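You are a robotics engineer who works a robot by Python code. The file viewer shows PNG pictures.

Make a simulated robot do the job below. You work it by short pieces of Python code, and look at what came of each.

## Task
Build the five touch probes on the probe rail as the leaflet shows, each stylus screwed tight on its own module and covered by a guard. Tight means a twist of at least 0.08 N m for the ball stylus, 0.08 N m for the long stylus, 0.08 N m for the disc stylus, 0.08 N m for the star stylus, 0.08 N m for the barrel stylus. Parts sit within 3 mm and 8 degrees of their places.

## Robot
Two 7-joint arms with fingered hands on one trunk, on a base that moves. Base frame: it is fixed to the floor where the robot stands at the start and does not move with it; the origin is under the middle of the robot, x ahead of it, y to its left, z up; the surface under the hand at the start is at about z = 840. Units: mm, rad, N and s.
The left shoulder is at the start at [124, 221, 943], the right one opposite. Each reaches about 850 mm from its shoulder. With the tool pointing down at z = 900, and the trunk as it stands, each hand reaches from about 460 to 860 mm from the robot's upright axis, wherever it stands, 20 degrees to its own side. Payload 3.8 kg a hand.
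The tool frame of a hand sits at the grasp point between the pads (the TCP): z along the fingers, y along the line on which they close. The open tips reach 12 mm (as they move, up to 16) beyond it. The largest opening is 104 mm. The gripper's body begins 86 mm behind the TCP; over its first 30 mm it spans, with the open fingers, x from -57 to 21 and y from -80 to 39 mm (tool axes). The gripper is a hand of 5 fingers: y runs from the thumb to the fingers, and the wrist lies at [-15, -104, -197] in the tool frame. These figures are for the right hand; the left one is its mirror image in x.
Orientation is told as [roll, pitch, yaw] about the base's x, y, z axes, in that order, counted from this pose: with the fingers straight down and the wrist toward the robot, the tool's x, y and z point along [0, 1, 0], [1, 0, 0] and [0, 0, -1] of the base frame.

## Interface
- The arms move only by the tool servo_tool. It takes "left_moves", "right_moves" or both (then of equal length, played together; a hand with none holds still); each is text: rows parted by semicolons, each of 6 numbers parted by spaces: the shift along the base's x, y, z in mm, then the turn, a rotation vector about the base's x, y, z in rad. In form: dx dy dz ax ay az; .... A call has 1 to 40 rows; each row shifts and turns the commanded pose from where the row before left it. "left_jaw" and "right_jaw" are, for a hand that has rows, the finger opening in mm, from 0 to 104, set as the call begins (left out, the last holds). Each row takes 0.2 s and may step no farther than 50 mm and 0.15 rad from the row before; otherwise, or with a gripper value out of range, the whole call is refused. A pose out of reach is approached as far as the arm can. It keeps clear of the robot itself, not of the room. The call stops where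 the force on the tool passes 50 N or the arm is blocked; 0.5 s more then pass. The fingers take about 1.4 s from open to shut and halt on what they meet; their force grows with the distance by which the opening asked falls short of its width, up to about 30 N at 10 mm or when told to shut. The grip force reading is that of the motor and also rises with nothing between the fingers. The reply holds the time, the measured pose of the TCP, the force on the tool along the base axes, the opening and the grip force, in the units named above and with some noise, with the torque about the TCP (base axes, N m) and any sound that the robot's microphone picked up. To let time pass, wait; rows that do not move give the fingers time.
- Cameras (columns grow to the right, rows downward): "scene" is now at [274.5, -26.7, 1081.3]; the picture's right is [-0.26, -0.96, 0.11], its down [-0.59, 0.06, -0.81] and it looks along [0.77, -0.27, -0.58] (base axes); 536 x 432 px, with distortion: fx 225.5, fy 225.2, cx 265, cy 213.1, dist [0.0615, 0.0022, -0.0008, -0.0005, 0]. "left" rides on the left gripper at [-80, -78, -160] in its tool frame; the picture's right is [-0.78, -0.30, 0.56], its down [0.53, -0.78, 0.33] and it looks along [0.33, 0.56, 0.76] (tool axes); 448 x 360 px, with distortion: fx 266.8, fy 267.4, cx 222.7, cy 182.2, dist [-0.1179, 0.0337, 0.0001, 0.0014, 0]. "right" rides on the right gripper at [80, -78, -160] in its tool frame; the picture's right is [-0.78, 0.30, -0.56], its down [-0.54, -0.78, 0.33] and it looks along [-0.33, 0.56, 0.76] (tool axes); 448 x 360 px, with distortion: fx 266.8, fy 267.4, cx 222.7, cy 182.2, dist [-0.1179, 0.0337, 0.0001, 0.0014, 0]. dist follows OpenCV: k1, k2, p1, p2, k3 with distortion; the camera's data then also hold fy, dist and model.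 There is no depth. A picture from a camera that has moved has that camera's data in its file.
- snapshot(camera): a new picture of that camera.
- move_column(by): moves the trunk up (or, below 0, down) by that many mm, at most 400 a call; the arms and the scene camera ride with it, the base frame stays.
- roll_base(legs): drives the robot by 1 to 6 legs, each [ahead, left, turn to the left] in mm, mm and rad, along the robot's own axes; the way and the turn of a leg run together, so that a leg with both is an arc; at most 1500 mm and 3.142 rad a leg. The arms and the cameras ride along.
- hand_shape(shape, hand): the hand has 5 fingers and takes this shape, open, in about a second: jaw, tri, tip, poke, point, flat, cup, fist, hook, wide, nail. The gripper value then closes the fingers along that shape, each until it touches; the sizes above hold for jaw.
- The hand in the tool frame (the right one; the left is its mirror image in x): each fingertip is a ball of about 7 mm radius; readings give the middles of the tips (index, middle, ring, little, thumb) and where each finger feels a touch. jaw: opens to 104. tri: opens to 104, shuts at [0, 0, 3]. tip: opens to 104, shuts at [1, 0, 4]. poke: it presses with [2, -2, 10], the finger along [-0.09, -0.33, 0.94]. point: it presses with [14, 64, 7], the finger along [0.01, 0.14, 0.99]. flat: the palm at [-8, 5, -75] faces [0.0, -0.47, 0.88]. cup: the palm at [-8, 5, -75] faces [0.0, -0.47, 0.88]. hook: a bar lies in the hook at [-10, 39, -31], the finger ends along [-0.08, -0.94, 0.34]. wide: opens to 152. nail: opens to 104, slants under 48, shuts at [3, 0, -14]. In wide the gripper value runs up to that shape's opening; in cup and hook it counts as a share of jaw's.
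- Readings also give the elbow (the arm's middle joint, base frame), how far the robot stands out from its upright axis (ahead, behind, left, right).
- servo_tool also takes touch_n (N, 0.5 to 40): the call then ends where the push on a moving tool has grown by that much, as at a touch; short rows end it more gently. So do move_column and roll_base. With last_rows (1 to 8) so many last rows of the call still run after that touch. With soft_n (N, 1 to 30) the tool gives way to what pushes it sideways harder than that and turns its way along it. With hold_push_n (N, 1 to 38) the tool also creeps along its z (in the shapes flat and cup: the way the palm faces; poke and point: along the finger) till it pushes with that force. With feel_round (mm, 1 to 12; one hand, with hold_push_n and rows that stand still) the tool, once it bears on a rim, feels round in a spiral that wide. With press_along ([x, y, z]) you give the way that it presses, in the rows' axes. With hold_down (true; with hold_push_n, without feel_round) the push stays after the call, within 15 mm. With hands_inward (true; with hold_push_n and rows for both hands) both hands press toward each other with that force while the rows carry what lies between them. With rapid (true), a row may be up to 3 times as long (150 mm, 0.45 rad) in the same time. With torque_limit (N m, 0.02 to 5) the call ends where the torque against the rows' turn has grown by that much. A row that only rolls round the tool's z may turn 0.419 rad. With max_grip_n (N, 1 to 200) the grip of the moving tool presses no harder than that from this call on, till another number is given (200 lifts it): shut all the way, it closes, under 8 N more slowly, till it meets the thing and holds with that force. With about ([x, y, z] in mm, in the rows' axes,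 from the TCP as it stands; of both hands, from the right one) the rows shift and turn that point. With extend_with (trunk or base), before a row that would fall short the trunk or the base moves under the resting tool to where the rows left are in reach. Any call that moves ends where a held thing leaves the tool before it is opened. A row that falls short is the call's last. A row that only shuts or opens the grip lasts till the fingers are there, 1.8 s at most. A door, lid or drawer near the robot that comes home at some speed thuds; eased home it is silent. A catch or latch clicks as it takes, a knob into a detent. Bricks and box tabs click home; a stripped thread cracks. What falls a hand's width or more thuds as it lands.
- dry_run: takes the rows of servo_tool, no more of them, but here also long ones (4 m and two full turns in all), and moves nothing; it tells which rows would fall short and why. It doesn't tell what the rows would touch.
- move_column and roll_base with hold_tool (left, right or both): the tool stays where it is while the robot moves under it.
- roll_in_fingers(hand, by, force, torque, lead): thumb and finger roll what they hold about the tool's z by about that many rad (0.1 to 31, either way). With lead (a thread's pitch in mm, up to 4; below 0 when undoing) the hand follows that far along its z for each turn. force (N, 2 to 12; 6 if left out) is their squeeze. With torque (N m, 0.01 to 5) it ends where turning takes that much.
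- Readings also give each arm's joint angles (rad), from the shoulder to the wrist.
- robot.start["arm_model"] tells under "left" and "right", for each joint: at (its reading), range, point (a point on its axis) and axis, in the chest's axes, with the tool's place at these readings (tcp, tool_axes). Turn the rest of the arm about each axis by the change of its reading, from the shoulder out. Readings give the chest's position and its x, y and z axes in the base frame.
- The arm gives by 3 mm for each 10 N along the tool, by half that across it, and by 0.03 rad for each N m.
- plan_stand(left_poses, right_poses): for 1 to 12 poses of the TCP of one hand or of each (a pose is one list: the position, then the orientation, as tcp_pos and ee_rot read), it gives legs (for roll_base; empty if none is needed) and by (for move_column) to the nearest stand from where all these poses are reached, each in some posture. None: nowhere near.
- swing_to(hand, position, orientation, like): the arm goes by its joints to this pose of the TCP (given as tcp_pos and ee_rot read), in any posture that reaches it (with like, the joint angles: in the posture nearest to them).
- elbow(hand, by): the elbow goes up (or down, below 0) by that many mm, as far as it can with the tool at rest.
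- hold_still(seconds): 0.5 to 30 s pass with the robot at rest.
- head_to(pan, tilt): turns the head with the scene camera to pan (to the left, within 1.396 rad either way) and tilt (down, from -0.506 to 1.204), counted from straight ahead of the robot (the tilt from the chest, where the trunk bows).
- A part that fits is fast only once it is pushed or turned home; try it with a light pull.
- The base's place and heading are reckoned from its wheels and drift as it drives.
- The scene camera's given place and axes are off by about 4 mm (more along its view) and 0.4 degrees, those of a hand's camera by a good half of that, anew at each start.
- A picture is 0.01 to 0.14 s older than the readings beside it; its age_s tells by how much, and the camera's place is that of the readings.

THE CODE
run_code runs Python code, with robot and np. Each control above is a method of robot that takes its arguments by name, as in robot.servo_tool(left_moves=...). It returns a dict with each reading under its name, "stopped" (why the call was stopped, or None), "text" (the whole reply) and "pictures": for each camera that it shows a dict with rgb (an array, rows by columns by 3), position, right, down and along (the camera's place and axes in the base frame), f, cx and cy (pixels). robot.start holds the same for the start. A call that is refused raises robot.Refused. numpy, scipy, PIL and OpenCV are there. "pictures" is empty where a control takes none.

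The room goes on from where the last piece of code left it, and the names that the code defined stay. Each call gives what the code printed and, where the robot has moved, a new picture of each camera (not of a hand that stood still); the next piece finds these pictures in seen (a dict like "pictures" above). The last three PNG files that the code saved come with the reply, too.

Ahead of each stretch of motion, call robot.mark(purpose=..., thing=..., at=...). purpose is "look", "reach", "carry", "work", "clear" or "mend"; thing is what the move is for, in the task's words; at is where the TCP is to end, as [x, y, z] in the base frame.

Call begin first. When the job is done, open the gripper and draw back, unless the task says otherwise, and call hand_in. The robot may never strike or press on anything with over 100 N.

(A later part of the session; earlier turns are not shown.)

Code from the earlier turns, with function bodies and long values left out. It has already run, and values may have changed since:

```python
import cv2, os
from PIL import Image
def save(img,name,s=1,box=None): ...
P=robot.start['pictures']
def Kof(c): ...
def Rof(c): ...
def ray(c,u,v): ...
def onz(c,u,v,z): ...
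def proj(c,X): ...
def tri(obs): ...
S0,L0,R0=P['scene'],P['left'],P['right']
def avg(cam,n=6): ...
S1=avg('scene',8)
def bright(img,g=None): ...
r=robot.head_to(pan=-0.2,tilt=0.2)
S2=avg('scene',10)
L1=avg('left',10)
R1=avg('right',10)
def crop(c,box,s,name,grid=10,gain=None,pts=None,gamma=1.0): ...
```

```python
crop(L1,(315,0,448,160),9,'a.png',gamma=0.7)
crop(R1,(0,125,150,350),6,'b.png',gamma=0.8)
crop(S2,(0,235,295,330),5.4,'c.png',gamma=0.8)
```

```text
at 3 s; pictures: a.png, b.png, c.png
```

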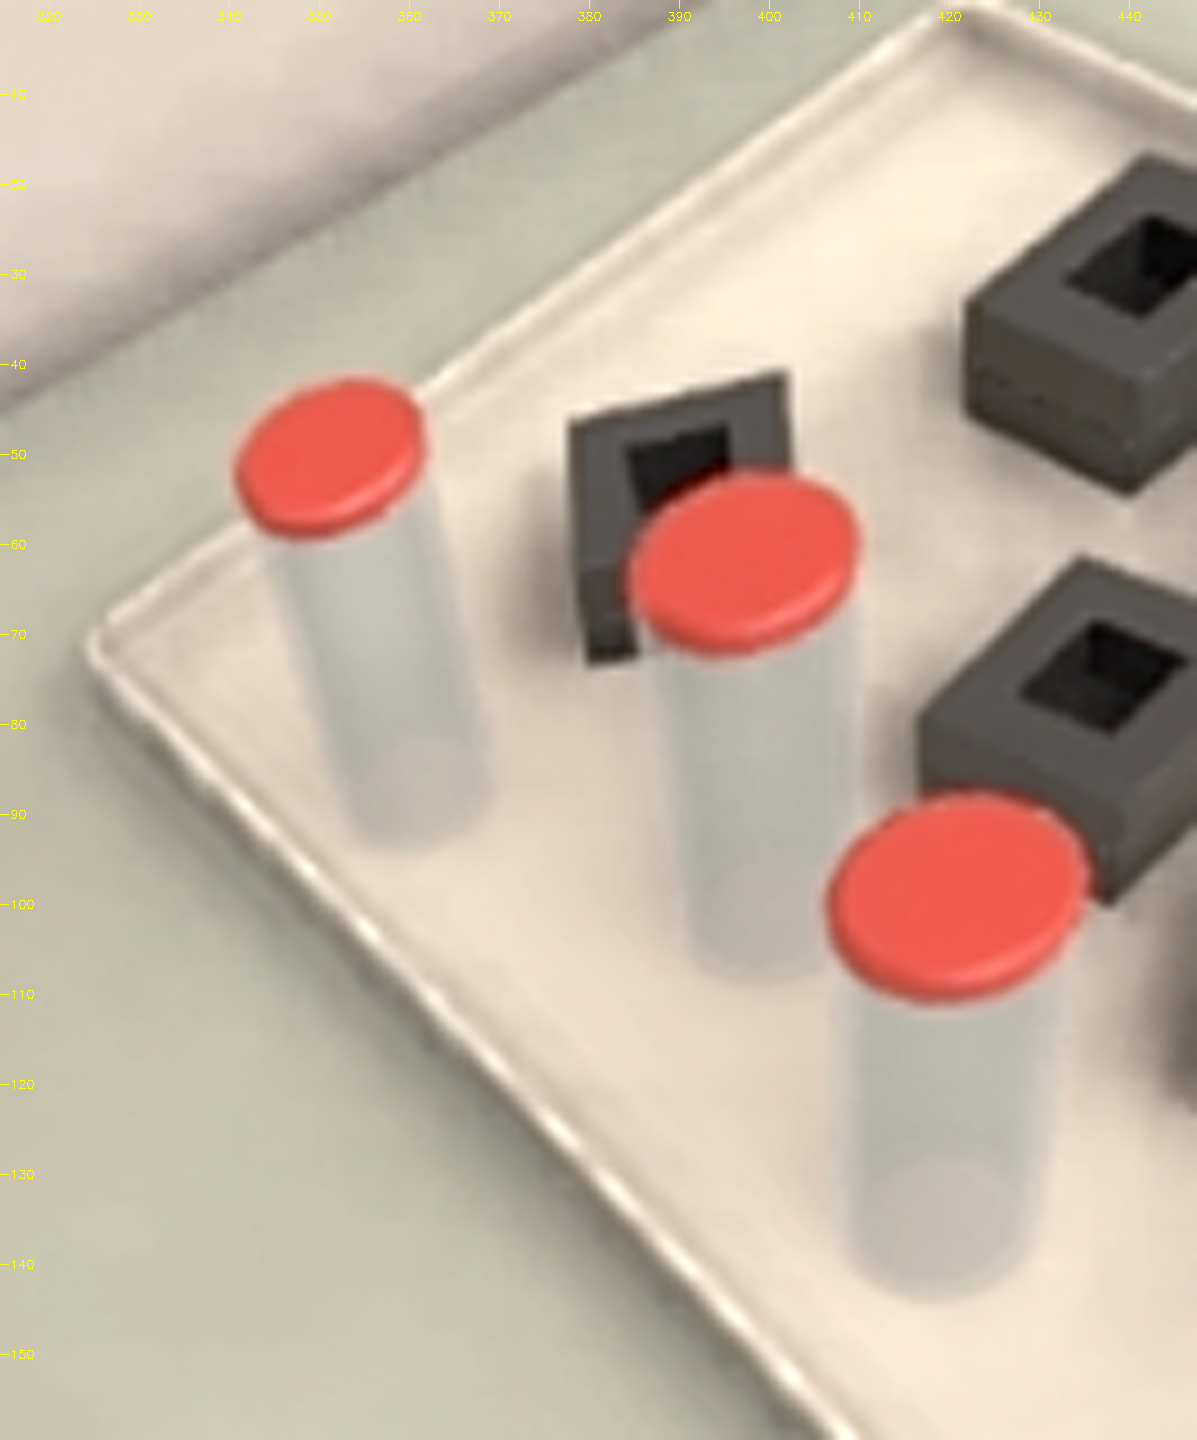

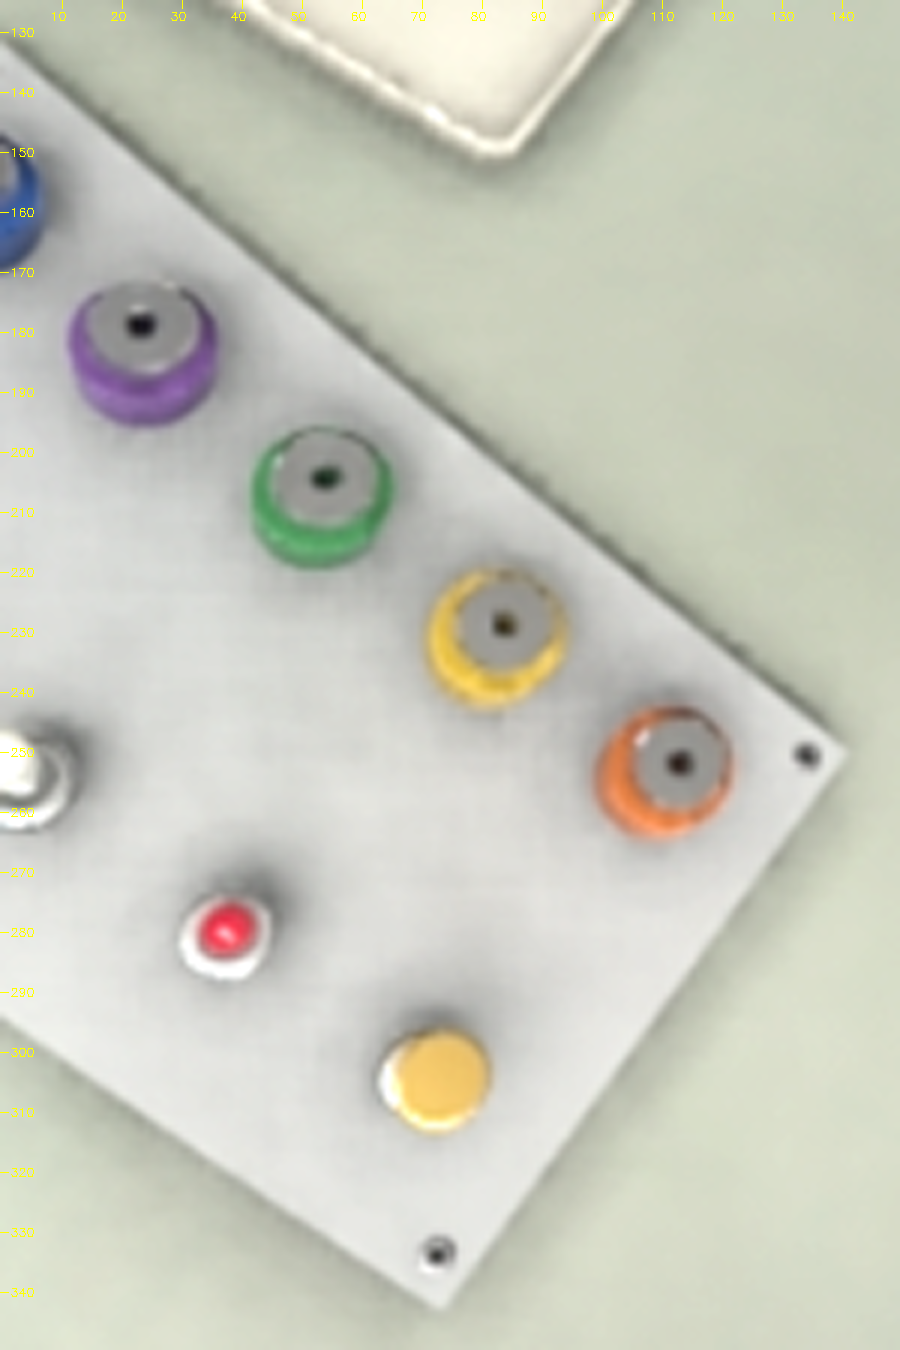

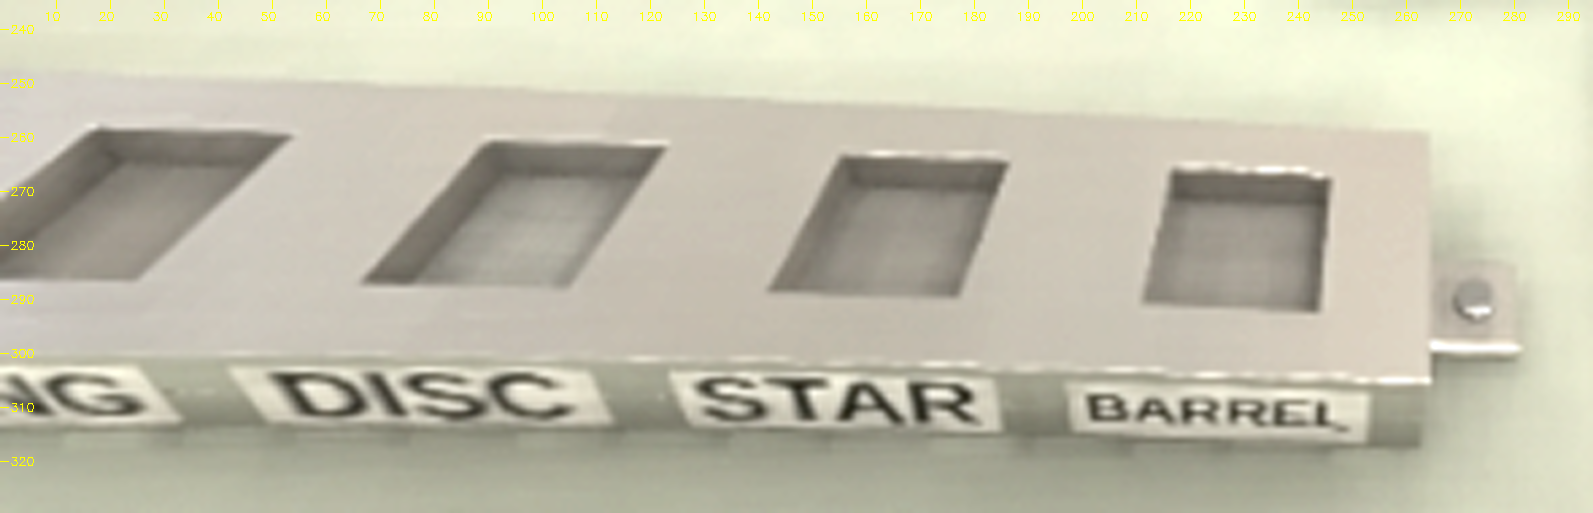

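```python
def U(c,x0,y0,s): return lambda X,Y:(c,x0+(X+.5)/s-.5,y0+(Y+.5)/s-.5)
sa=U(S2,200,105,9); ra=U(R1,0,0,8); sc=U(S2,285,215,6); la=U(L1,315,0,9); rb=U(R1,0,125,6); sr=U(S2,0,235,5.4)
for n,o in dict(
 g1=[sa(652,583),ra(55,308)],
 g2=[sa(523,414),ra(350,55),la(958,892)],
 g3=[sa(546,320),la(744,560)],
 g4=[sa(406,239),la(331,455)],
 g5=[sa(1097,464),ra(845,535)],
 b1=[sa(775,695),ra(566,525)],
 b2=[ra(750,388),la(1104,677)],
 b3=[ra(890,193),la(680,470)],
 b4=[sa(858,492),ra(1088,412),la(1146,267)],
 b5=[sa(945,594),ra(945,562)],
 mp=[sc(526,160),rb(141,325)],mg=[sc(741,175),rb(325,478)],my=[sc(958,191),rb(504,624)],mo=[sc(1184,206),rb(680,763)],
 ball=[sc(1293,487),rb(228,930)],
 tray1=[sa(1372,1015),ra(668,1200)],tray2=[sa(872,438),ra(1328,392),la(970,5)],tray3=[sa(285,437),la(92,645)],
 ).items():
    print(n,*tri(o))
for z in (840,843,846):
  print(z,[onz(*ra(*p),z) for p in [(464,655),(636,683),(828,323),(953,323),(1087,558),(968,482),(876,700),(1010,688)]])
```

```text
g1 [ 603.76 -103.01  934.63] [array([-0.4, -0.6]), array([0.2, 0.9])]
g2 [689.54 -93.6  934.95] [array([-0.3, -1.1]), array([1. , 1.2]), array([-0.3,  1.5])]
g3 [ 757.17 -111.24  931.41] [array([ 0.3, -0.1]), array([-0.4,  0.4])]
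g4 [822.5  -85.08 930.64] [array([ 0.2, -0.1]), array([-0.2,  0.3])]
g5 [ 667.57 -214.39  931.95] [array([-0.2, -0.3]), array([0. , 0.5])]
b1 [ 677.46 -154.66  872.41] [array([0., 0.]), array([-0., -0.])]
b2 [ 740.45 -158.41  873.62] [array([ 0.4, -0.3]), array([0.2, 0.7])]
b3 [ 822.6  -143.74  873.28] [array([ 0.4, -0.4]), array([0.2, 0.7])]
b4 [ 803.8  -213.78  870.89] [array([ 0.4, -0.3]), array([0.2, 0. ]), array([-0.7,  1. ])]
b5 [ 733.29 -214.83  871.39] [array([-0., -0.]), array([0., 0.])]
mp [ 473.58 -222.29  884.55] [array([1.4, 1.4]), array([ 0.2, -1.9])]
mg [ 465.46 -271.68  883.11] [array([2. , 1.7]), array([ 0.3, -2.2])]
my [ 457.21 -321.15  881.69] [array([2.6, 1.9]), array([ 0.3, -2.5])]
mo [ 448.7  -371.29  881.05] [array([3.4, 2. ]), array([ 0.4, -2.8])]
ball [ 378.1  -307.05  887.72] [array([5.7, 3.7]), array([ 1. , -3.9])]
tray1 [ 569.47 -254.09  853.33] [array([0.8, 0.8]), array([ 0. , -1.2])]
tray2 [ 891.99 -249.7   852.84] [array([0.9, 0.1]), array([-0.1, -0.5]), array([-1.,  1.])]
tray3 [893.46 -57.44 850.43] [array([ 0., -0.]), array([-0. ,  0.1])]
840 [array([ 657.28, -147.92,  840.  ]), array([ 677.26, -176.98,  840.  ]), array([ 804.96, -144.93,  840.  ]), array([ 832.96, -165.23,  840.  ]), array([ 792.59, -231.09,  840.  ]), array([ 789.05, -196.9 ,  840.  ]), array([ 713.14, -217.37,  840.  ]), array([ 740.78, -238.45,  840.  ])]
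843 [array([ 655.26, -149.1 ,  843.  ]), array([ 675.11, -177.96,  843.  ]), array([ 801.92, -146.13,  843.  ]), array([ 829.73, -166.3 ,  843.  ]), array([ 789.63, -231.7 ,  843.  ]), array([ 786.12, -197.75,  843.  ]), array([ 710.73, -218.08,  843.  ]), array([ 738.18, -239.01,  843.  ])]
846 [array([ 653.25, -150.29,  846.  ]), array([ 672.95, -178.95,  846.  ]), array([ 798.88, -147.34,  846.  ]), array([ 826.5 , -167.36,  846.  ]), array([ 786.68, -232.3 ,  846.  ]), array([ 783.2 , -198.59,  846.  ]), array([ 708.33, -218.78,  846.  ]), array([ 735.59, -239.56,  846.  ])]
at 3 s; pictures: none, as the robot has not moved
```

```python
crop(L1,(220,300,448,360),7,'a.png',gamma=0.8)
crop(S1,(215,275,536,432),5,'b.png',gamma=0.8)
crop(S0,(275,215,536,340),6,'c.png',gamma=0.8)
```

```text
at 3 s; pictures: a.png, b.png, c.png
```

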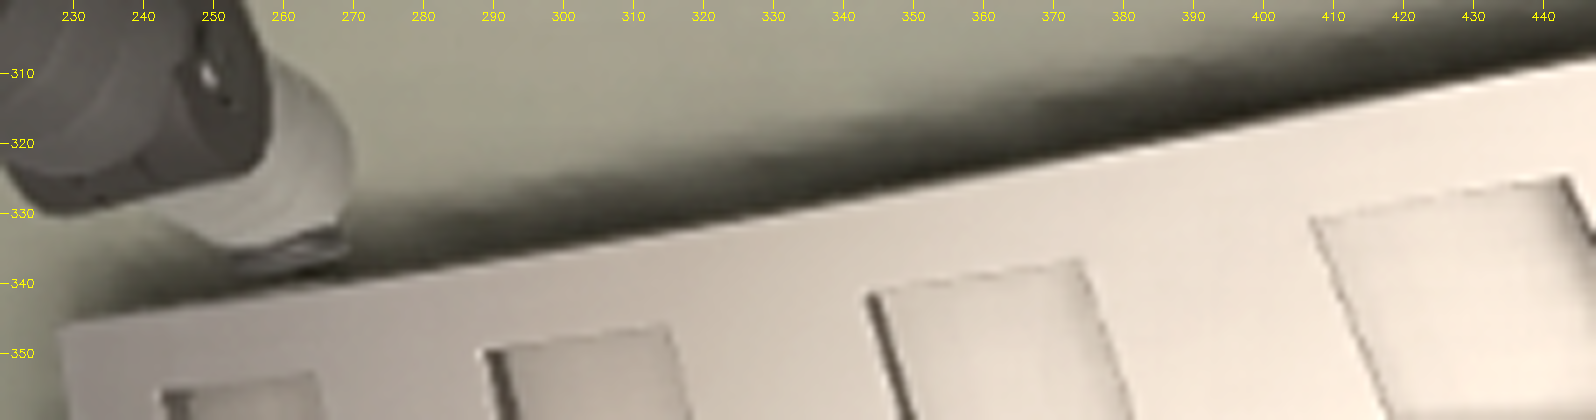

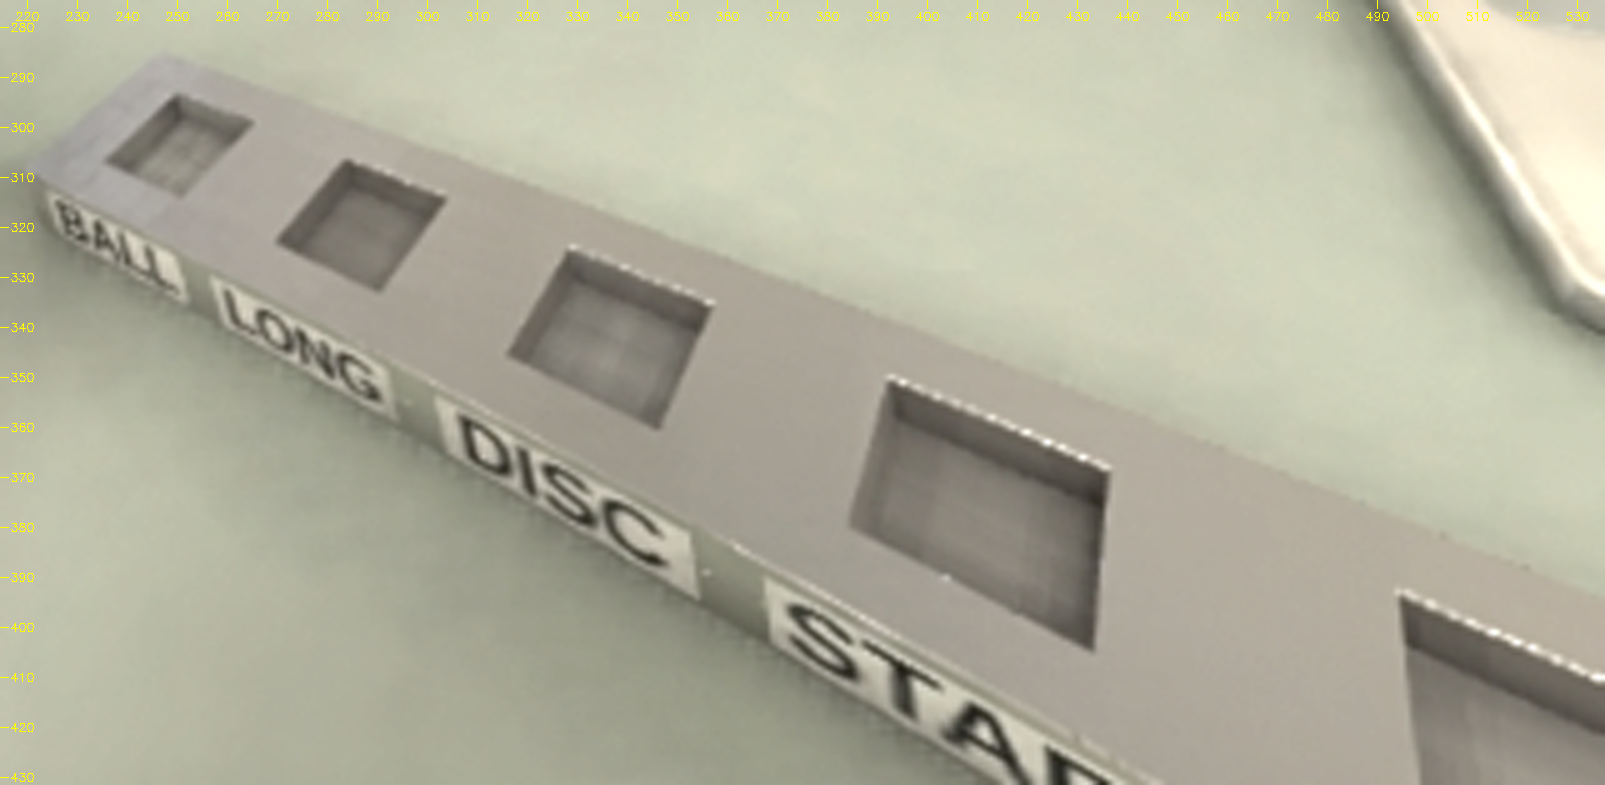

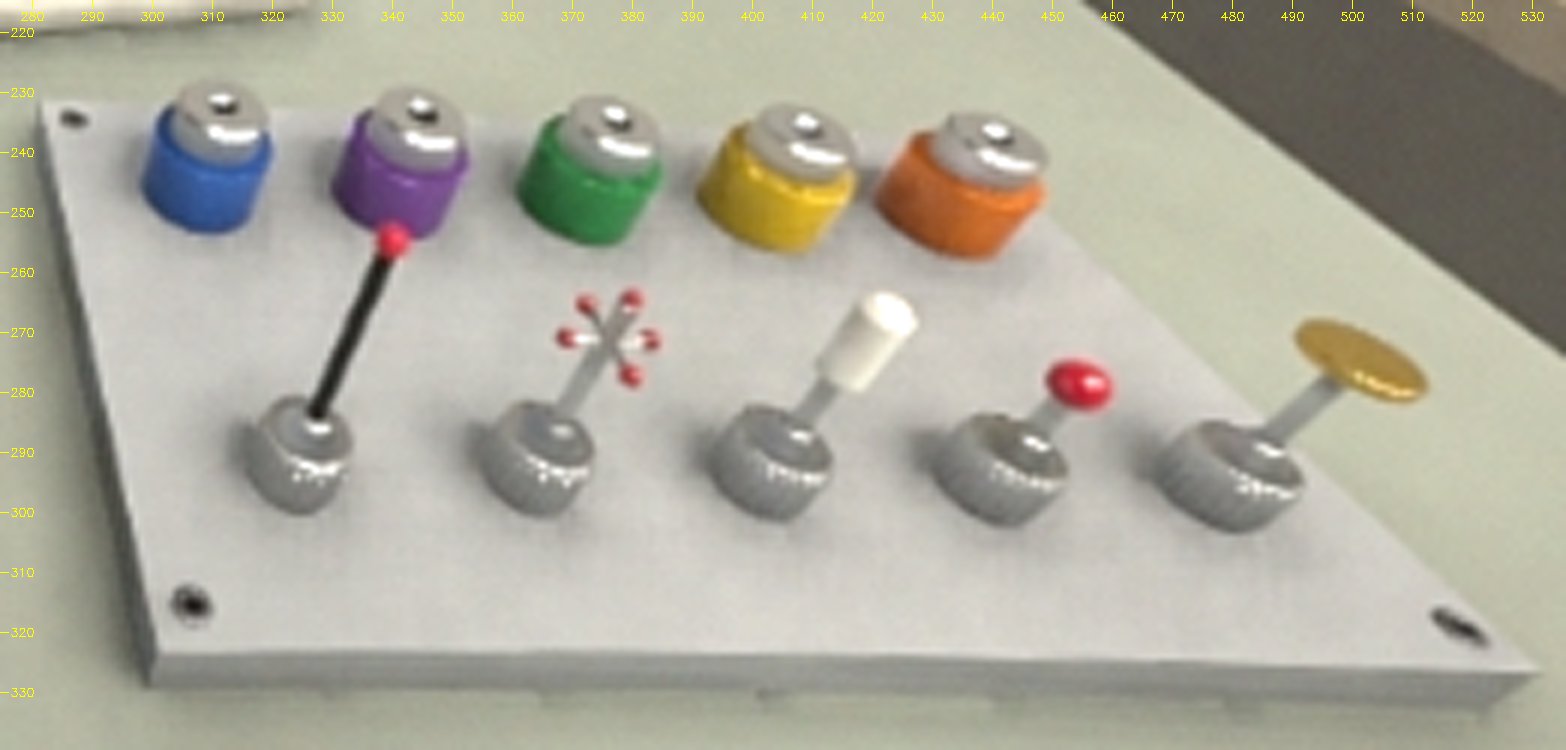

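```python
from scipy.optimize import least_squares
from scipy.spatial.transform import Rotation as Rot
for c in (S0,S1,S2): c['name']='scene'
for c in (L0,L1): c['name']='left'
for c in (R0,R1): c['name']='right'
def fproj(c,X,m=None):
    X=np.atleast_2d(X); Y=(X-c['position'])@Rof(c).T
    if m is not None:
        Y=(Y-m[:3])@Rot.from_rotvec(m[3:]).as_matrix()
    x=Y[:,0]/Y[:,2];y=Y[:,1]/Y[:,2];r2=x*x+y*y;k1,k2,p1,p2,k3=c['dist']
    g=1+k1*r2+k2*r2*r2+k3*r2**3
    return np.stack([c['f']*(x*g+2*p1*x*y+p2*(r2+2*x*x))+c['cx'],c['fy']*(y*g+p1*(r2+2*y*y)+2*p2*x*y)+c['cy']],1)
def Rz(a): return np.array([[np.cos(a),-np.sin(a),0],[np.sin(a),np.cos(a),0],[0,0,1.]])
PR={}; SG={}; P0={}
def addp(n,v,s=None):
    PR[n]=np.atleast_1d(np.array(v,float)); P0[n]=PR[n].copy(); SG[n]=np.ones(len(PR[n]))*(1e3 if s is None else np.array(s,float))
addp('scene',[0]*6,[3,3,5,.006,.006,.006]); addp('left',[0]*6,[1.8,1.8,3,.0035,.0035,.0035]); addp('right',[0]*6,[1.8,1.8,3,.0035,.0035,.0035])
addp('rail',[480,80,-0.3,862,70,36])
addp('plate',[465,-271,-0.17,855,50,882,-80])
addp('pl2',[20,-100,120,-120,26,-106,126,-126])
addp('zg',[932]);addp('zb',[872]);addp('zt',[852])
def railp(p,i,a,b,dz=0): # pocket i (0=BALL), a: +far, b:+left
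    r=p['rail']; return np.array([r[0],r[1],r[3]+dz])+Rz(r[2])@np.array([a*r[5]/2,(2-i)*r[4]+b*r[5]/2,0])
def platep(p,x,y,z):
    r=p['plate']; return np.array([r[0],r[1],0])+Rz(r[2])@np.array([x,y,z])
def modp(p,i): return platep(p,0,(2-i)*p['plate'][4],p['plate'][5])
def styp(p,i,z): return platep(p,p['plate'][6],(2-i)*p['plate'][4],z)
OBS=[]
def ob(fn,*os,w=1.0):
    for o in os: OBS.append((fn,o,w))
lb=U(L1,220,300,7); s1=U(S1,215,275,5); s0=U(S0,275,215,6)
def RP(i,a,b): return lambda p:railp(p,i,a,b)
ob(RP(0,1,1),lb(162,390),s1(177,92)); ob(RP(0,1,-1),lb(316,372),s1(256,121)); ob(RP(0,-1,1),s1(105,161)); ob(RP(0,-1,-1),s1(183,198))
ob(RP(1,1,1),lb(484,350),s1(344,157),sr(96,125)); ob(RP(1,1,-1),lb(668,325),s1(448,196),sr(295,134)); ob(RP(1,-1,1),s1(275,242)); ob(RP(1,-1,-1),s1(383,293),sr(136,281))
ob(RP(2,1,1),lb(866,293),s1(570,247),sr(484,139)); ob(RP(2,1,-1),lb(1083,258),s1(715,303),sr(669,145)); ob(RP(2,-1,1),s1(506,355),sr(359,285)); ob(RP(2,-1,-1),s1(662,431),sr(569,289))
ob(RP(3,1,1),lb(1309,218),s1(888,377),sr(840,154)); ob(RP(3,1,-1),lb(1568,174),s1(1112,468),sr(1010,160)); ob(RP(3,-1,1),s1(848,525),sr(767,292)); ob(RP(3,-1,-1),s1(1096,653),sr(960,298))
ob(RP(4,1,1),s1(1397,591),sr(1171,168)); ob(RP(4,1,-1),sr(1332,175)); ob(RP(4,-1,1),sr(1143,303)); ob(RP(4,-1,-1),sr(1321,312))
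MP=lambda i:(lambda p:modp(p,i))
ob(MP(0),sc(312,149),s0(223,104),w=.6)
ob(MP(1),sc(526,160),s0(423,112),w=.6);ob(MP(1),rb(141,325))
ob(MP(2),sc(741,175),s0(617,120),w=.6);ob(MP(2),rb(325,478))
ob(MP(3),sc(958,191),s0(808,128),w=.6);ob(MP(3),rb(504,624))
ob(MP(4),sc(1184,206),s0(996,136),w=.6);ob(MP(4),rb(680,763))
PP=lambda a,b:(lambda p:platep(p,p['pl2'][a],p['pl2'][b],p['plate'][3]))
ob(PP(0,2),sc(152,157),s0(73,118)); ob(PP(1,2),sc(285,667),s0(192,605)); ob(PP(0,3),rb(807,755)); ob(PP(1,3),rb(437,1253),s0(1460,627))
ob(PP(4,6),sc(117,137),s0(40,99),w=.6); ob(PP(5,6),sc(250,712),s0(158,651),w=.6); ob(PP(4,7),rb(850,752),w=.6); ob(PP(5,7),rb(443,1311),s0(1545,671),w=.6)
addp('zs',[910,900,895,888,895])
SP=lambda i:(lambda p:styp(p,i,p['zs'][i]))
ob(SP(0),sc(505,298),s0(393,241)); ob(SP(1),sc(768,371),s0(631,299)); ob(SP(2),sc(1062,398),s0(886,314),w=.5); ob(SP(3),sc(1293,487),s0(1080,384),rb(228,930)); ob(SP(4),s0(1361,358),rb(441,1078),w=.6)
def FP(n,z): return lambda p:np.array([p[n][0],p[n][1],p[z][0]])
for n,o in dict(
 g1=[sa(652,581)],
 g2=[sa(523,412),ra(350,52),la(958,889)],
 g3=[sa(546,318),la(744,557)],
 g4=[sa(406,237),la(331,452)],
 g5=[sa(1097,462),ra(845,532)],
 b1=[sa(775,695),ra(566,525)],
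 b2=[ra(750,388),la(1104,677)],
 b3=[ra(890,193),la(680,470)],
 b4=[sa(858,492),ra(1088,412),la(1146,267)],
 b5=[sa(945,594),ra(945,562)],
 t1=[sa(1372,1015),ra(668,1200)],t2=[sa(872,438),ra(1328,392),la(970,5)],t3=[sa(285,437),la(92,645)],t4=[sa(430,1078)]).items():
    z='z'+n[0]; addp(n,onz(*o[0],PR[z][0])[:2]); ob(FP(n,z),*o,w=.6 if n[0]!='t' else .3)
def solve(free=None,verbose=True):
    names=list(PR) if free is None else free
    idx=np.cumsum([0]+[len(PR[n]) for n in names])
    def unpack(x):
        p=dict(PR)
        for k,n in enumerate(names): p[n]=x[idx[k]:idx[k+1]]
        return p
    def res(x):
        p=unpack(x); out=[]
        for fn,(c,u,v),w in OBS: out.append((fproj(c,fn(p),p[c['name']])[0]-[u,v])*w/0.3)
        for n in names: out.append((p[n]-P0[n])/SG[n])
        return np.concatenate(out)
    s=least_squares(res,np.concatenate([PR[n] for n in names]),x_scale='jac',loss='soft_l1',f_scale=2.)
    PR.update({k:np.array(v) for k,v in unpack(s.x).items()})
    sd=np.sqrt(np.diag(np.linalg.inv(s.jac.T@s.jac)))
    if verbose:
        for k,n in enumerate(names): print(n,np.round(PR[n],4).tolist(),'+-',np.round(sd[idx[k]:idx[k+1]],3).tolist())
        r=s.fun[:2*len(OBS)].reshape(-1,2)*.3; print('rms',np.sqrt((r**2).mean()),'worst',[(i,r[i]) for i in np.argsort(-np.abs(r).max(1))[:6]])
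solve()
```

```text
scene [0.1626, -1.531, -7.568, -0.0015, 0.003, -0.0026] +- [0.906, 2.037, 0.788, 0.002, 0.002, 0.001]
left [0.9793, -0.4156, 2.3143, 0.0025, 0.0028, 0.0002] +- [1.322, 1.362, 1.799, 0.002, 0.003, 0.002]
right [-0.2078, -1.3358, 4.6285, 0.0008, 0.0018, 0.0011] +- [1.566, 1.332, 1.445, 0.002, 0.003, 0.002]
rail [476.4915, 117.6483, -0.1798, 865.5737, 73.7227, 37.0896] +- [1.475, 1.751, 0.002, 3.449, 0.532, 0.277]
plate [465.6598, -274.6919, -0.1795, 856.5617, 49.7472, 885.9714, -79.9563] +- [1.459, 1.594, 0.002, 3.525, 0.351, 3.314, 0.597]
pl2 [27.1472, -106.5746, 126.3098, -126.4856, 34.4266, -114.6091, 134.4348, -134.5971] +- [0.556, 0.76, 0.892, 0.986, 0.761, 0.834, 0.978, 1.095]
zg [936.0736] +- [3.089]
zb [872.9679] +- [3.565]
zt [855.2461] +- [3.969]
zs [924.3389, 911.008, 909.656, 891.4309, 901.874] +- [3.047, 3.133, 3.175, 3.261, 3.262]
g1 [605.0629, -105.143] +- [3.252, 1.48]
g2 [690.9333, -95.3285] +- [2.788, 1.252]
g3 [754.1598, -110.8935] +- [3.328, 1.402]
g4 [817.5617, -84.8286] +- [3.87, 1.483]
g5 [666.9164, -216.7936] +- [2.804, 1.548]
b1 [679.6028, -157.226] +- [2.972, 1.462]
b2 [741.978, -160.3389] +- [3.271, 1.503]
b3 [823.7869, -145.8105] +- [3.918, 1.583]
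b4 [803.1556, -215.3892] +- [3.764, 1.771]
b5 [734.0733, -217.3472] +- [3.416, 1.724]
t1 [570.0367, -257.1034] +- [2.672, 2.026]
t2 [890.2138, -251.5606] +- [4.983, 2.422]
t3 [888.5021, -57.9978] +- [5.298, 2.135]
t4 [564.8969, -62.9207] +- [3.993, 2.024]
rms 0.1548573348607691 worst [(np.int64(8), array([-0.6 ,  0.41])), (np.int64(17), array([0.47, 0.04])), (np.int64(4), array([-0.47,  0.04])), (np.int64(23), array([-0.43, -0.13])), (np.int64(10), array([0.42, 0.39])), (np.int64(7), array([0.41, 0.  ]))]
at 3 s; pictures: none, as the robot has not moved
```

```python
AM=robot.start['arm_model']
RT0=np.array([[0,1,0],[1,0,0],[0,0,-1.]]).T
def Rtool(rpy): return Rot.from_euler('xyz',rpy).as_matrix()@RT0
def rod(a,t):
    K=np.array([[0,-a[2],a[1]],[a[2],0,-a[0]],[-a[1],a[0],0]]); return np.eye(3)+np.sin(t)*K+(1-np.cos(t))*K@K
def fk(q,hand='right',chest=None,full=False):
    m=AM[hand]; R=np.eye(3); t=np.zeros(3); ax=[];pt=[]
    for i in range(7):
        a=np.array(m['axis'][i]);a=a/np.linalg.norm(a);p=np.array(m['point'][i])
        ax.append(R@a);pt.append(R@p+t)
        Ri=rod(a,q[i]-m['at'][i]); t=t+R@(p-Ri@p); R=R@Ri
    P_=R@np.array(m['tcp'])+t; RR=R@np.array(m['tool_axes']).T
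    cp,cR=chest
    if full: return cp+cR@P_,cR@RR,np.array(ax)@cR.T,cp+np.array(pt)@cR.T
    return cp+cR@P_,cR@RR
st=robot.start
CH=(np.array(st['chest position']),np.array(st['chest axes']).T)
print(fk(st['right_joint angles'],chest=CH))
def ik(pos,R,q0,hand='right',chest=None,n=80,margin=0.02):
    rg=np.array(AM[hand]['range']); lo=rg[:,0]+margin;hi=rg[:,1]-margin; q=np.clip(np.array(q0,float),lo,hi)
    for it in range(n):
        p,RR,ax,pt=fk(q,hand,chest,True)
        e=np.r_[(pos-p)/300,Rot.from_matrix(R@RR.T).as_rotvec()]
        if np.linalg.norm(e)<1e-3: return q,True
        J=np.vstack([np.cross(ax,p-pt).T/300,ax.T])
        for _ in range(3):
            dq=J.T@np.linalg.solve(J@J.T+1e-3*np.eye(6),e)
            bad=((q<=lo+1e-9)&(dq<0))|((q>=hi-1e-9)&(dq>0))
            if not bad.any(): break
            J[:,bad]=0
        dq*=min(1,0.4/max(1e-9,np.abs(dq).max())); q=np.clip(q+dq,lo,hi)
    return q,False
pk=[railp(PR,i,0,0) for i in range(5)]
T={'pk0':[*pk[0][:2],890],'pk0h':[*pk[0][:2],1060],'pk2':[*pk[2][:2],890],'pk4':[*pk[4][:2],890],'pk4h':[*pk[4][:2],1060],'mod0':modp(PR,0),'mod4':modp(PR,4),'sty0':styp(PR,0,865),'sty4':styp(PR,4,865),'b3':[*PR['b3'],870],'g4':[*PR['g4'],930],'b1':[*PR['b1'],870]}
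yaws=np.arange(-1.6,2.01,0.2)
print(' '*6,' '.join('%4.1f'%y for y in yaws))
for n,p_ in T.items():
    row=[]
    for y in yaws:
        ok=False
        for q0 in (st['right_joint angles'],[1.5,0.8,-0.8,1.2,1.0,-1.5,0.3]):
            q,ok=ik(np.array(p_),Rtool([0,0,y]),q0,chest=CH,n=40)
            if ok:break
        row.append('  ok' if ok else '   .')
    print('%6s'%n,' '.join(row))
print(onz(S1,95,315,846),onz(S1,195,431,846))
```

```text
(array([ 442.68, -400.04, 1113.61]), array([[-0.,  1., -0.],
       [ 1.,  0., -0.],
       [-0., -0., -1.]]))
       -1.6 -1.4 -1.2 -1.0 -0.8 -0.6 -0.4 -0.2 -0.0  0.2  0.4  0.6  0.8  1.0  1.2  1.4  1.6  1.8  2.0
   pk0    .    .    .    .    .    .    .    .    .   ok   ok   ok   ok   ok   ok   ok   ok   ok   ok
  pk0h    .    .    .    .    .    .    .    .    .    .    .   ok   ok   ok   ok    .    .    .    .
   pk2    .   ok   ok   ok   ok   ok   ok   ok   ok   ok   ok   ok   ok   ok   ok   ok   ok   ok   ok
   pk4   ok   ok   ok   ok   ok   ok   ok   ok   ok   ok   ok   ok   ok   ok   ok   ok   ok   ok   ok
  pk4h    .    .    .    .    .   ok   ok   ok   ok   ok   ok   ok   ok   ok   ok   ok   ok   ok   ok
  mod0   ok   ok   ok   ok   ok   ok   ok   ok   ok   ok   ok   ok   ok   ok   ok   ok   ok   ok   ok
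  mod4    .    .    .    .   ok   ok   ok   ok   ok   ok   ok   ok   ok   ok   ok   ok   ok   ok   ok
  sty0   ok   ok   ok   ok   ok    .    .    .    .    .    .    .    .   ok   ok   ok   ok   ok   ok
  sty4   ok    .    .    .    .    .    .    .    .    .   ok   ok   ok   ok   ok   ok   ok   ok   ok
    b3    .    .    .    .    .    .   ok   ok   ok   ok   ok    .    .    .    .    .    .    .    .
    g4    .    .    .    .    .    .    .    .    .    .    .    .    .    .    .    .    .    .    .
    b1   ok   ok   ok   ok   ok   ok   ok   ok   ok   ok   ok   ok   ok   ok   ok   ok   ok   ok    .
[414.13 597.82 846.  ] [350.41 239.62 846.  ]
at 3 s; pictures: none, as the robot has not moved
```

```python
def state():
    r=robot.snapshot(camera='scene'); return r
r=state(); print(r.keys())
def dry(pos,yaw,frm=None,hand='right',rp=(0,0)):
    p0=np.array(st[hand+'_tcp_pos']); R0_=Rtool(st[hand+'_ee_rot'])
    d=np.r_[np.array(pos)-p0,Rot.from_matrix(Rtool([rp[0],rp[1],yaw])@R0_.T).as_rotvec()]
    return robot.dry_run(**{hand+'_moves':' '.join('%.4f'%x for x in d)})
for n,y in [('pk0',1.39),('pk0',-0.18),('pk0',0.6),('pk0h',0.6),('sty0',0.5),('sty4',0.5),('g4',0.2),('b3',0.2),('b3',0.8),('b3',-0.6)]:
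    print(n,y,dry(T[n],y)['text'])
poses=[[*T['pk0'],0,0,1.39],[*T['pk0h'],0,0,0.6],[*T['pk4'],0,0,-0.18],[*T['pk4h'],0,0,0.3],[*T['sty0'],0,0,0.5],[*T['sty4'],0,0,0.3],[*T['g4'],0,0,0.2],[*T['b3'],0,0,0.2],[*T['mod4'],0,0,0]]
poses=[[float(x) for x in p] for p in poses]
print(robot.plan_stand(right_poses=poses))
```

```text
dict_keys(['stopped', 'text', 'taken', 'pictures'])
pk0 1.39 right hand would fall short: row 1 (row 1: the arm would meet the other arm; short by 49.0 mm and 0.087 rad; another posture of the arm reaches the last pose; with extend_with the robot looks for a place from which the rows are in reach)
right fingertips at the last pose, as now bent (base frame): [[506.0, 321.0, 887.0], [523.0, 319.0, 886.0], [540.0, 316.0, 890.0], [554.0, 312.0, 909.0], [492.0, 205.0, 888.0]]
pk0 -0.18 right hand would fall short: row 1 (row 1: the arm would meet the other arm; short by 40.0 mm and 0.017 rad; no clear posture reaches the last pose from here; it does with the base 71.0 mm ahead and 71.0 to the left; it does with the tool turned by [0.262, -0.052, 0.0] rad about the base axes; with extend_with the robot looks for a place from which the rows are in reach)
right fingertips at the last pose, as now bent (base frame): [[560.0, 259.0, 887.0], [558.0, 242.0, 886.0], [555.0, 225.0, 890.0], [550.0, 211.0, 909.0], [444.0, 274.0, 888.0]]
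pk0 0.6 every row is in reach
right fingertips at the last pose, as now bent (base frame): [[546.0, 301.0, 887.0], [557.0, 288.0, 886.0], [566.0, 274.0, 890.0], [573.0, 260.0, 909.0], [453.0, 230.0, 888.0]]
pk0h 0.6 right hand would fall short: row 1 (row 1: the arm would meet the other arm; short by 77.0 mm and 0.07 rad; the last pose is in reach with the trunk moved by 100.0 mm; with extend_with the robot looks for a place from which the rows are in reach)
right fingertips at the last pose, as now bent (base frame): [[546.0, 301.0, 1057.0], [557.0, 288.0, 1056.0], [566.0, 274.0, 1060.0], [573.0, 260.0, 1079.0], [453.0, 230.0, 1058.0]]
sty0 0.5 right hand would fall short: row 1 (row 1: joint 4 at its end (1 is at the shoulder); short by 50.0 mm and 0.07 rad; the last pose is in reach with the trunk moved by -50.0 mm; with extend_with the robot looks for a place from which the rows are in reach)
right fingertips at the last pose, as now bent (base frame): [[452.0, -129.0, 862.0], [461.0, -143.0, 861.0], [469.0, -158.0, 865.0], [475.0, -172.0, 884.0], [352.0, -190.0, 863.0]]
sty4 0.5 every row is in reach
right fingertips at the last pose, as now bent (base frame): [[416.0, -325.0, 862.0], [425.0, -339.0, 861.0], [433.0, -354.0, 865.0], [439.0, -368.0, 884.0], [317.0, -386.0, 863.0]]
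g4 0.2 right hand would fall short: row 1 (row 1: the arm is stretched; short by 8.0 mm and 0.0 rad; no clear posture reaches the last pose from here; it does with the base 100.0 mm ahead and 0.0 to the left; it does with the tool turned by [0.052, -0.262, 0.0] rad about the base axes; with extend_with the robot looks for a place from which the rows are in reach)
right fingertips at the last pose, as now bent (base frame): [[872.0, -67.0, 927.0], [877.0, -83.0, 926.0], [880.0, -100.0, 930.0], [881.0, -115.0, 949.0], [759.0, -96.0, 928.0]]
b3 0.2 every row is in reach
right fingertips at the last pose, as now bent (base frame): [[879.0, -128.0, 867.0], [883.0, -144.0, 866.0], [886.0, -161.0, 870.0], [887.0, -176.0, 889.0], [765.0, -157.0, 868.0]]
b3 0.8 right hand would fall short: row 1 (row 1: the arm is stretched; short by 34.0 mm and 0.052 rad; no clear posture reaches the last pose from here; it does with the base 100.0 mm ahead and 0.0 to the left; it does with the tool turned by [0.017, -0.524, 0.0] rad about the base axes; with extend_with the robot looks for a place from which the rows are in reach)
right fingertips at the last pose, as now bent (base frame): [[859.0, -99.0, 867.0], [872.0, -110.0, 866.0], [884.0, -122.0, 870.0], [893.0, -134.0, 889.0], [782.0, -188.0, 868.0]]
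b3 -0.6 right hand would fall short: row 1 (row 1: the arm is stretched; short by 5.0 mm and 0.0 rad; the last pose is in reach with the trunk moved by -50.0 mm; with extend_with the robot looks for a place from which the rows are in reach)
right fingertips at the last pose, as now bent (base frame): [[874.0, -173.0, 867.0], [865.0, -187.0, 866.0], [856.0, -202.0, 870.0], [846.0, -213.0, 889.0], [774.0, -112.0, 868.0]]
{'stopped': None, 'text': 'legs: None\nby: None', 'legs': None, 'by': None, 'pictures': {}}
at 3 s; pictures: scene
```

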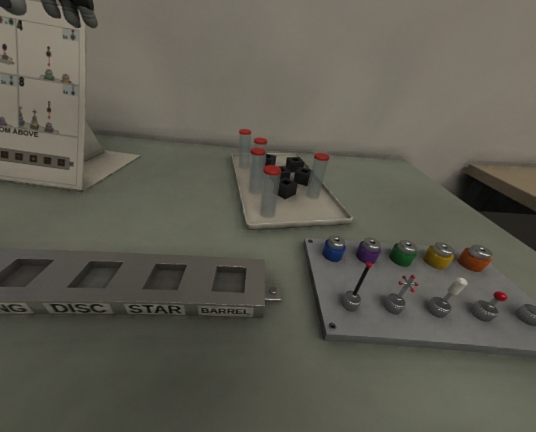

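```python
CUR={'r':robot.start}
def upd(r):
    if 'right_tcp_pos' in r: CUR['r']=r
    return r
def pose(hand='right'):
    r=CUR['r']; return np.array(r[hand+'_tcp_pos'],float),Rtool(r[hand+'_ee_rot'])
def rows_txt(rows): return '; '.join(' '.join('%.5f'%x for x in r) for r in rows)
def path_rows(p0,R0_,wps,step=40,rstep=0.12):
    # wps: list of (pos,R); straight pieces
    rows=[]
    for p1,R1_ in wps:
        p1=np.array(p1,float); rv=Rot.from_matrix(R1_@R0_.T).as_rotvec()
        n=max(1,int(np.ceil(max(np.linalg.norm(p1-p0)/step,np.linalg.norm(rv)/rstep))))
        rows+=[np.r_[(p1-p0)/n,rv/n]]*n; p0,R0_=p1,R1_
    return rows
def brief(r,h='right'):
    upd(r)
    print('t',r.get('time'),'stopped',r.get('stopped'),'| pos',r[h+'_tcp_pos'],'rot',r[h+'_ee_rot'],'F',r[h+'_ft_force'],'T',r[h+'_ft_torque'],'gap',r[h+'_finger_gap'],'grip',r[h+'_grasp_force'])
    known=('time','left_','right_','trunk travel','robot x','stands out','chest ','head pan')
    for l in r['text'].split('\n'):
        if not l.startswith(known) or (l.startswith(h+'_') and not any(k in l for k in ('tcp_pos','ee_rot','ft_force','ft_torque','finger_gap','grasp_force','_shape','fingertips','joint angles','_elbow'))): print('   ',l)
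p0,R0_=pose('left')
rows=path_rows(p0,R0_,[([570,510,1085],Rtool([0,-0.37,0.15]))],step=45)
print(robot.dry_run(left_moves=rows_txt(rows))['text'])
robot.mark(purpose='clear',thing='probe rail (left hand out of the way, facing the leaflet)',at=[570,510,1085])
r=robot.servo_tool(left_moves=rows_txt(rows)); brief(r,'left')
r=robot.hand_shape(shape='tri',hand='right'); upd(r); print(r['text'])
L2=avg('left',10); L2['name']='left'
crop(L2,(130,0,448,260),5,'a.png',grid=0)
```

```text
every row is in reach
left fingertips at the last pose, as now bent (base frame): [[625.0, 513.0, 1104.0], [624.0, 530.0, 1103.0], [621.0, 546.0, 1107.0], [609.0, 560.0, 1124.0], [516.0, 502.0, 1062.0]]
t 5.5 stopped None | pos [570.5, 508.8, 1084.8] rot [0.003, -0.368, 0.15] F [-0.5, 0.3, -0.2] T [0.02, 0.0, 0.01] gap 103.7 grip 0.1
    left joints allow a turn about the tool's z of: [1.396, -1.222]
time: 6.4
left_tcp_pos: [570.3, 508.9, 1084.7]
left_ee_rot: [0.003, -0.367, 0.154]
left_ft_force: [0.1, 0.6, 0.0]
left_ft_torque: [0.0, -0.01, 0.01]
left_finger_gap: 103.7
left_grasp_force: 0.0
left_shape: jaw
left_fingertips: [[-6.3, 58.0, 3.4], [11.3, 59.0, 4.2], [28.1, 59.3, 0.4], [43.0, 57.2, -19.0], [0.0, -58.9, 2.1]]
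left_joint angles: [2.189, 1.403, -0.895, 1.553, 1.319, -1.464, 0.208]
left_elbow: [187.9, 506.4, 977.4]
right_tcp_pos: [443.4, -400.0, 1113.3]
right_ee_rot: [0.0, 0.001, -0.002]
right_ft_force: [0.7, -0.3, -0.3]
right_ft_torque: [-0.02, 0.03, 0.02]
right_finger_gap: 101.8
right_grasp_force: 0.0
right_shape: tri
right_fingertips: [[9.0, 58.0, 2.6], [-9.8, 59.1, 4.5], [-24.4, -7.0, -51.9], [-36.4, -9.2, -57.2], [0.2, -59.4, 2.0]]
right_joint angles: [2.759, 1.297, -1.258, 1.648, 1.644, -2.004, 0.372]
right_elbow: [192.4, -493.3, 1025.9]
trunk travel left (down, up): [-55.0, 401.0]
robot x, y, heading: [-6.0, 1.7, 0.003]
stands out: [636.0, 328.0, 569.0, 558.0]
chest position: [86.5, -0.6, 960.5]
chest axes: [[0.9155, 0.0, -0.4022], [0.0, 1.0, 0.0], [0.4022, 0.0, 0.9155]]
head pan, tilt: [-0.201, 0.199]
at 6 s; pictures: scene, left, a.png
```

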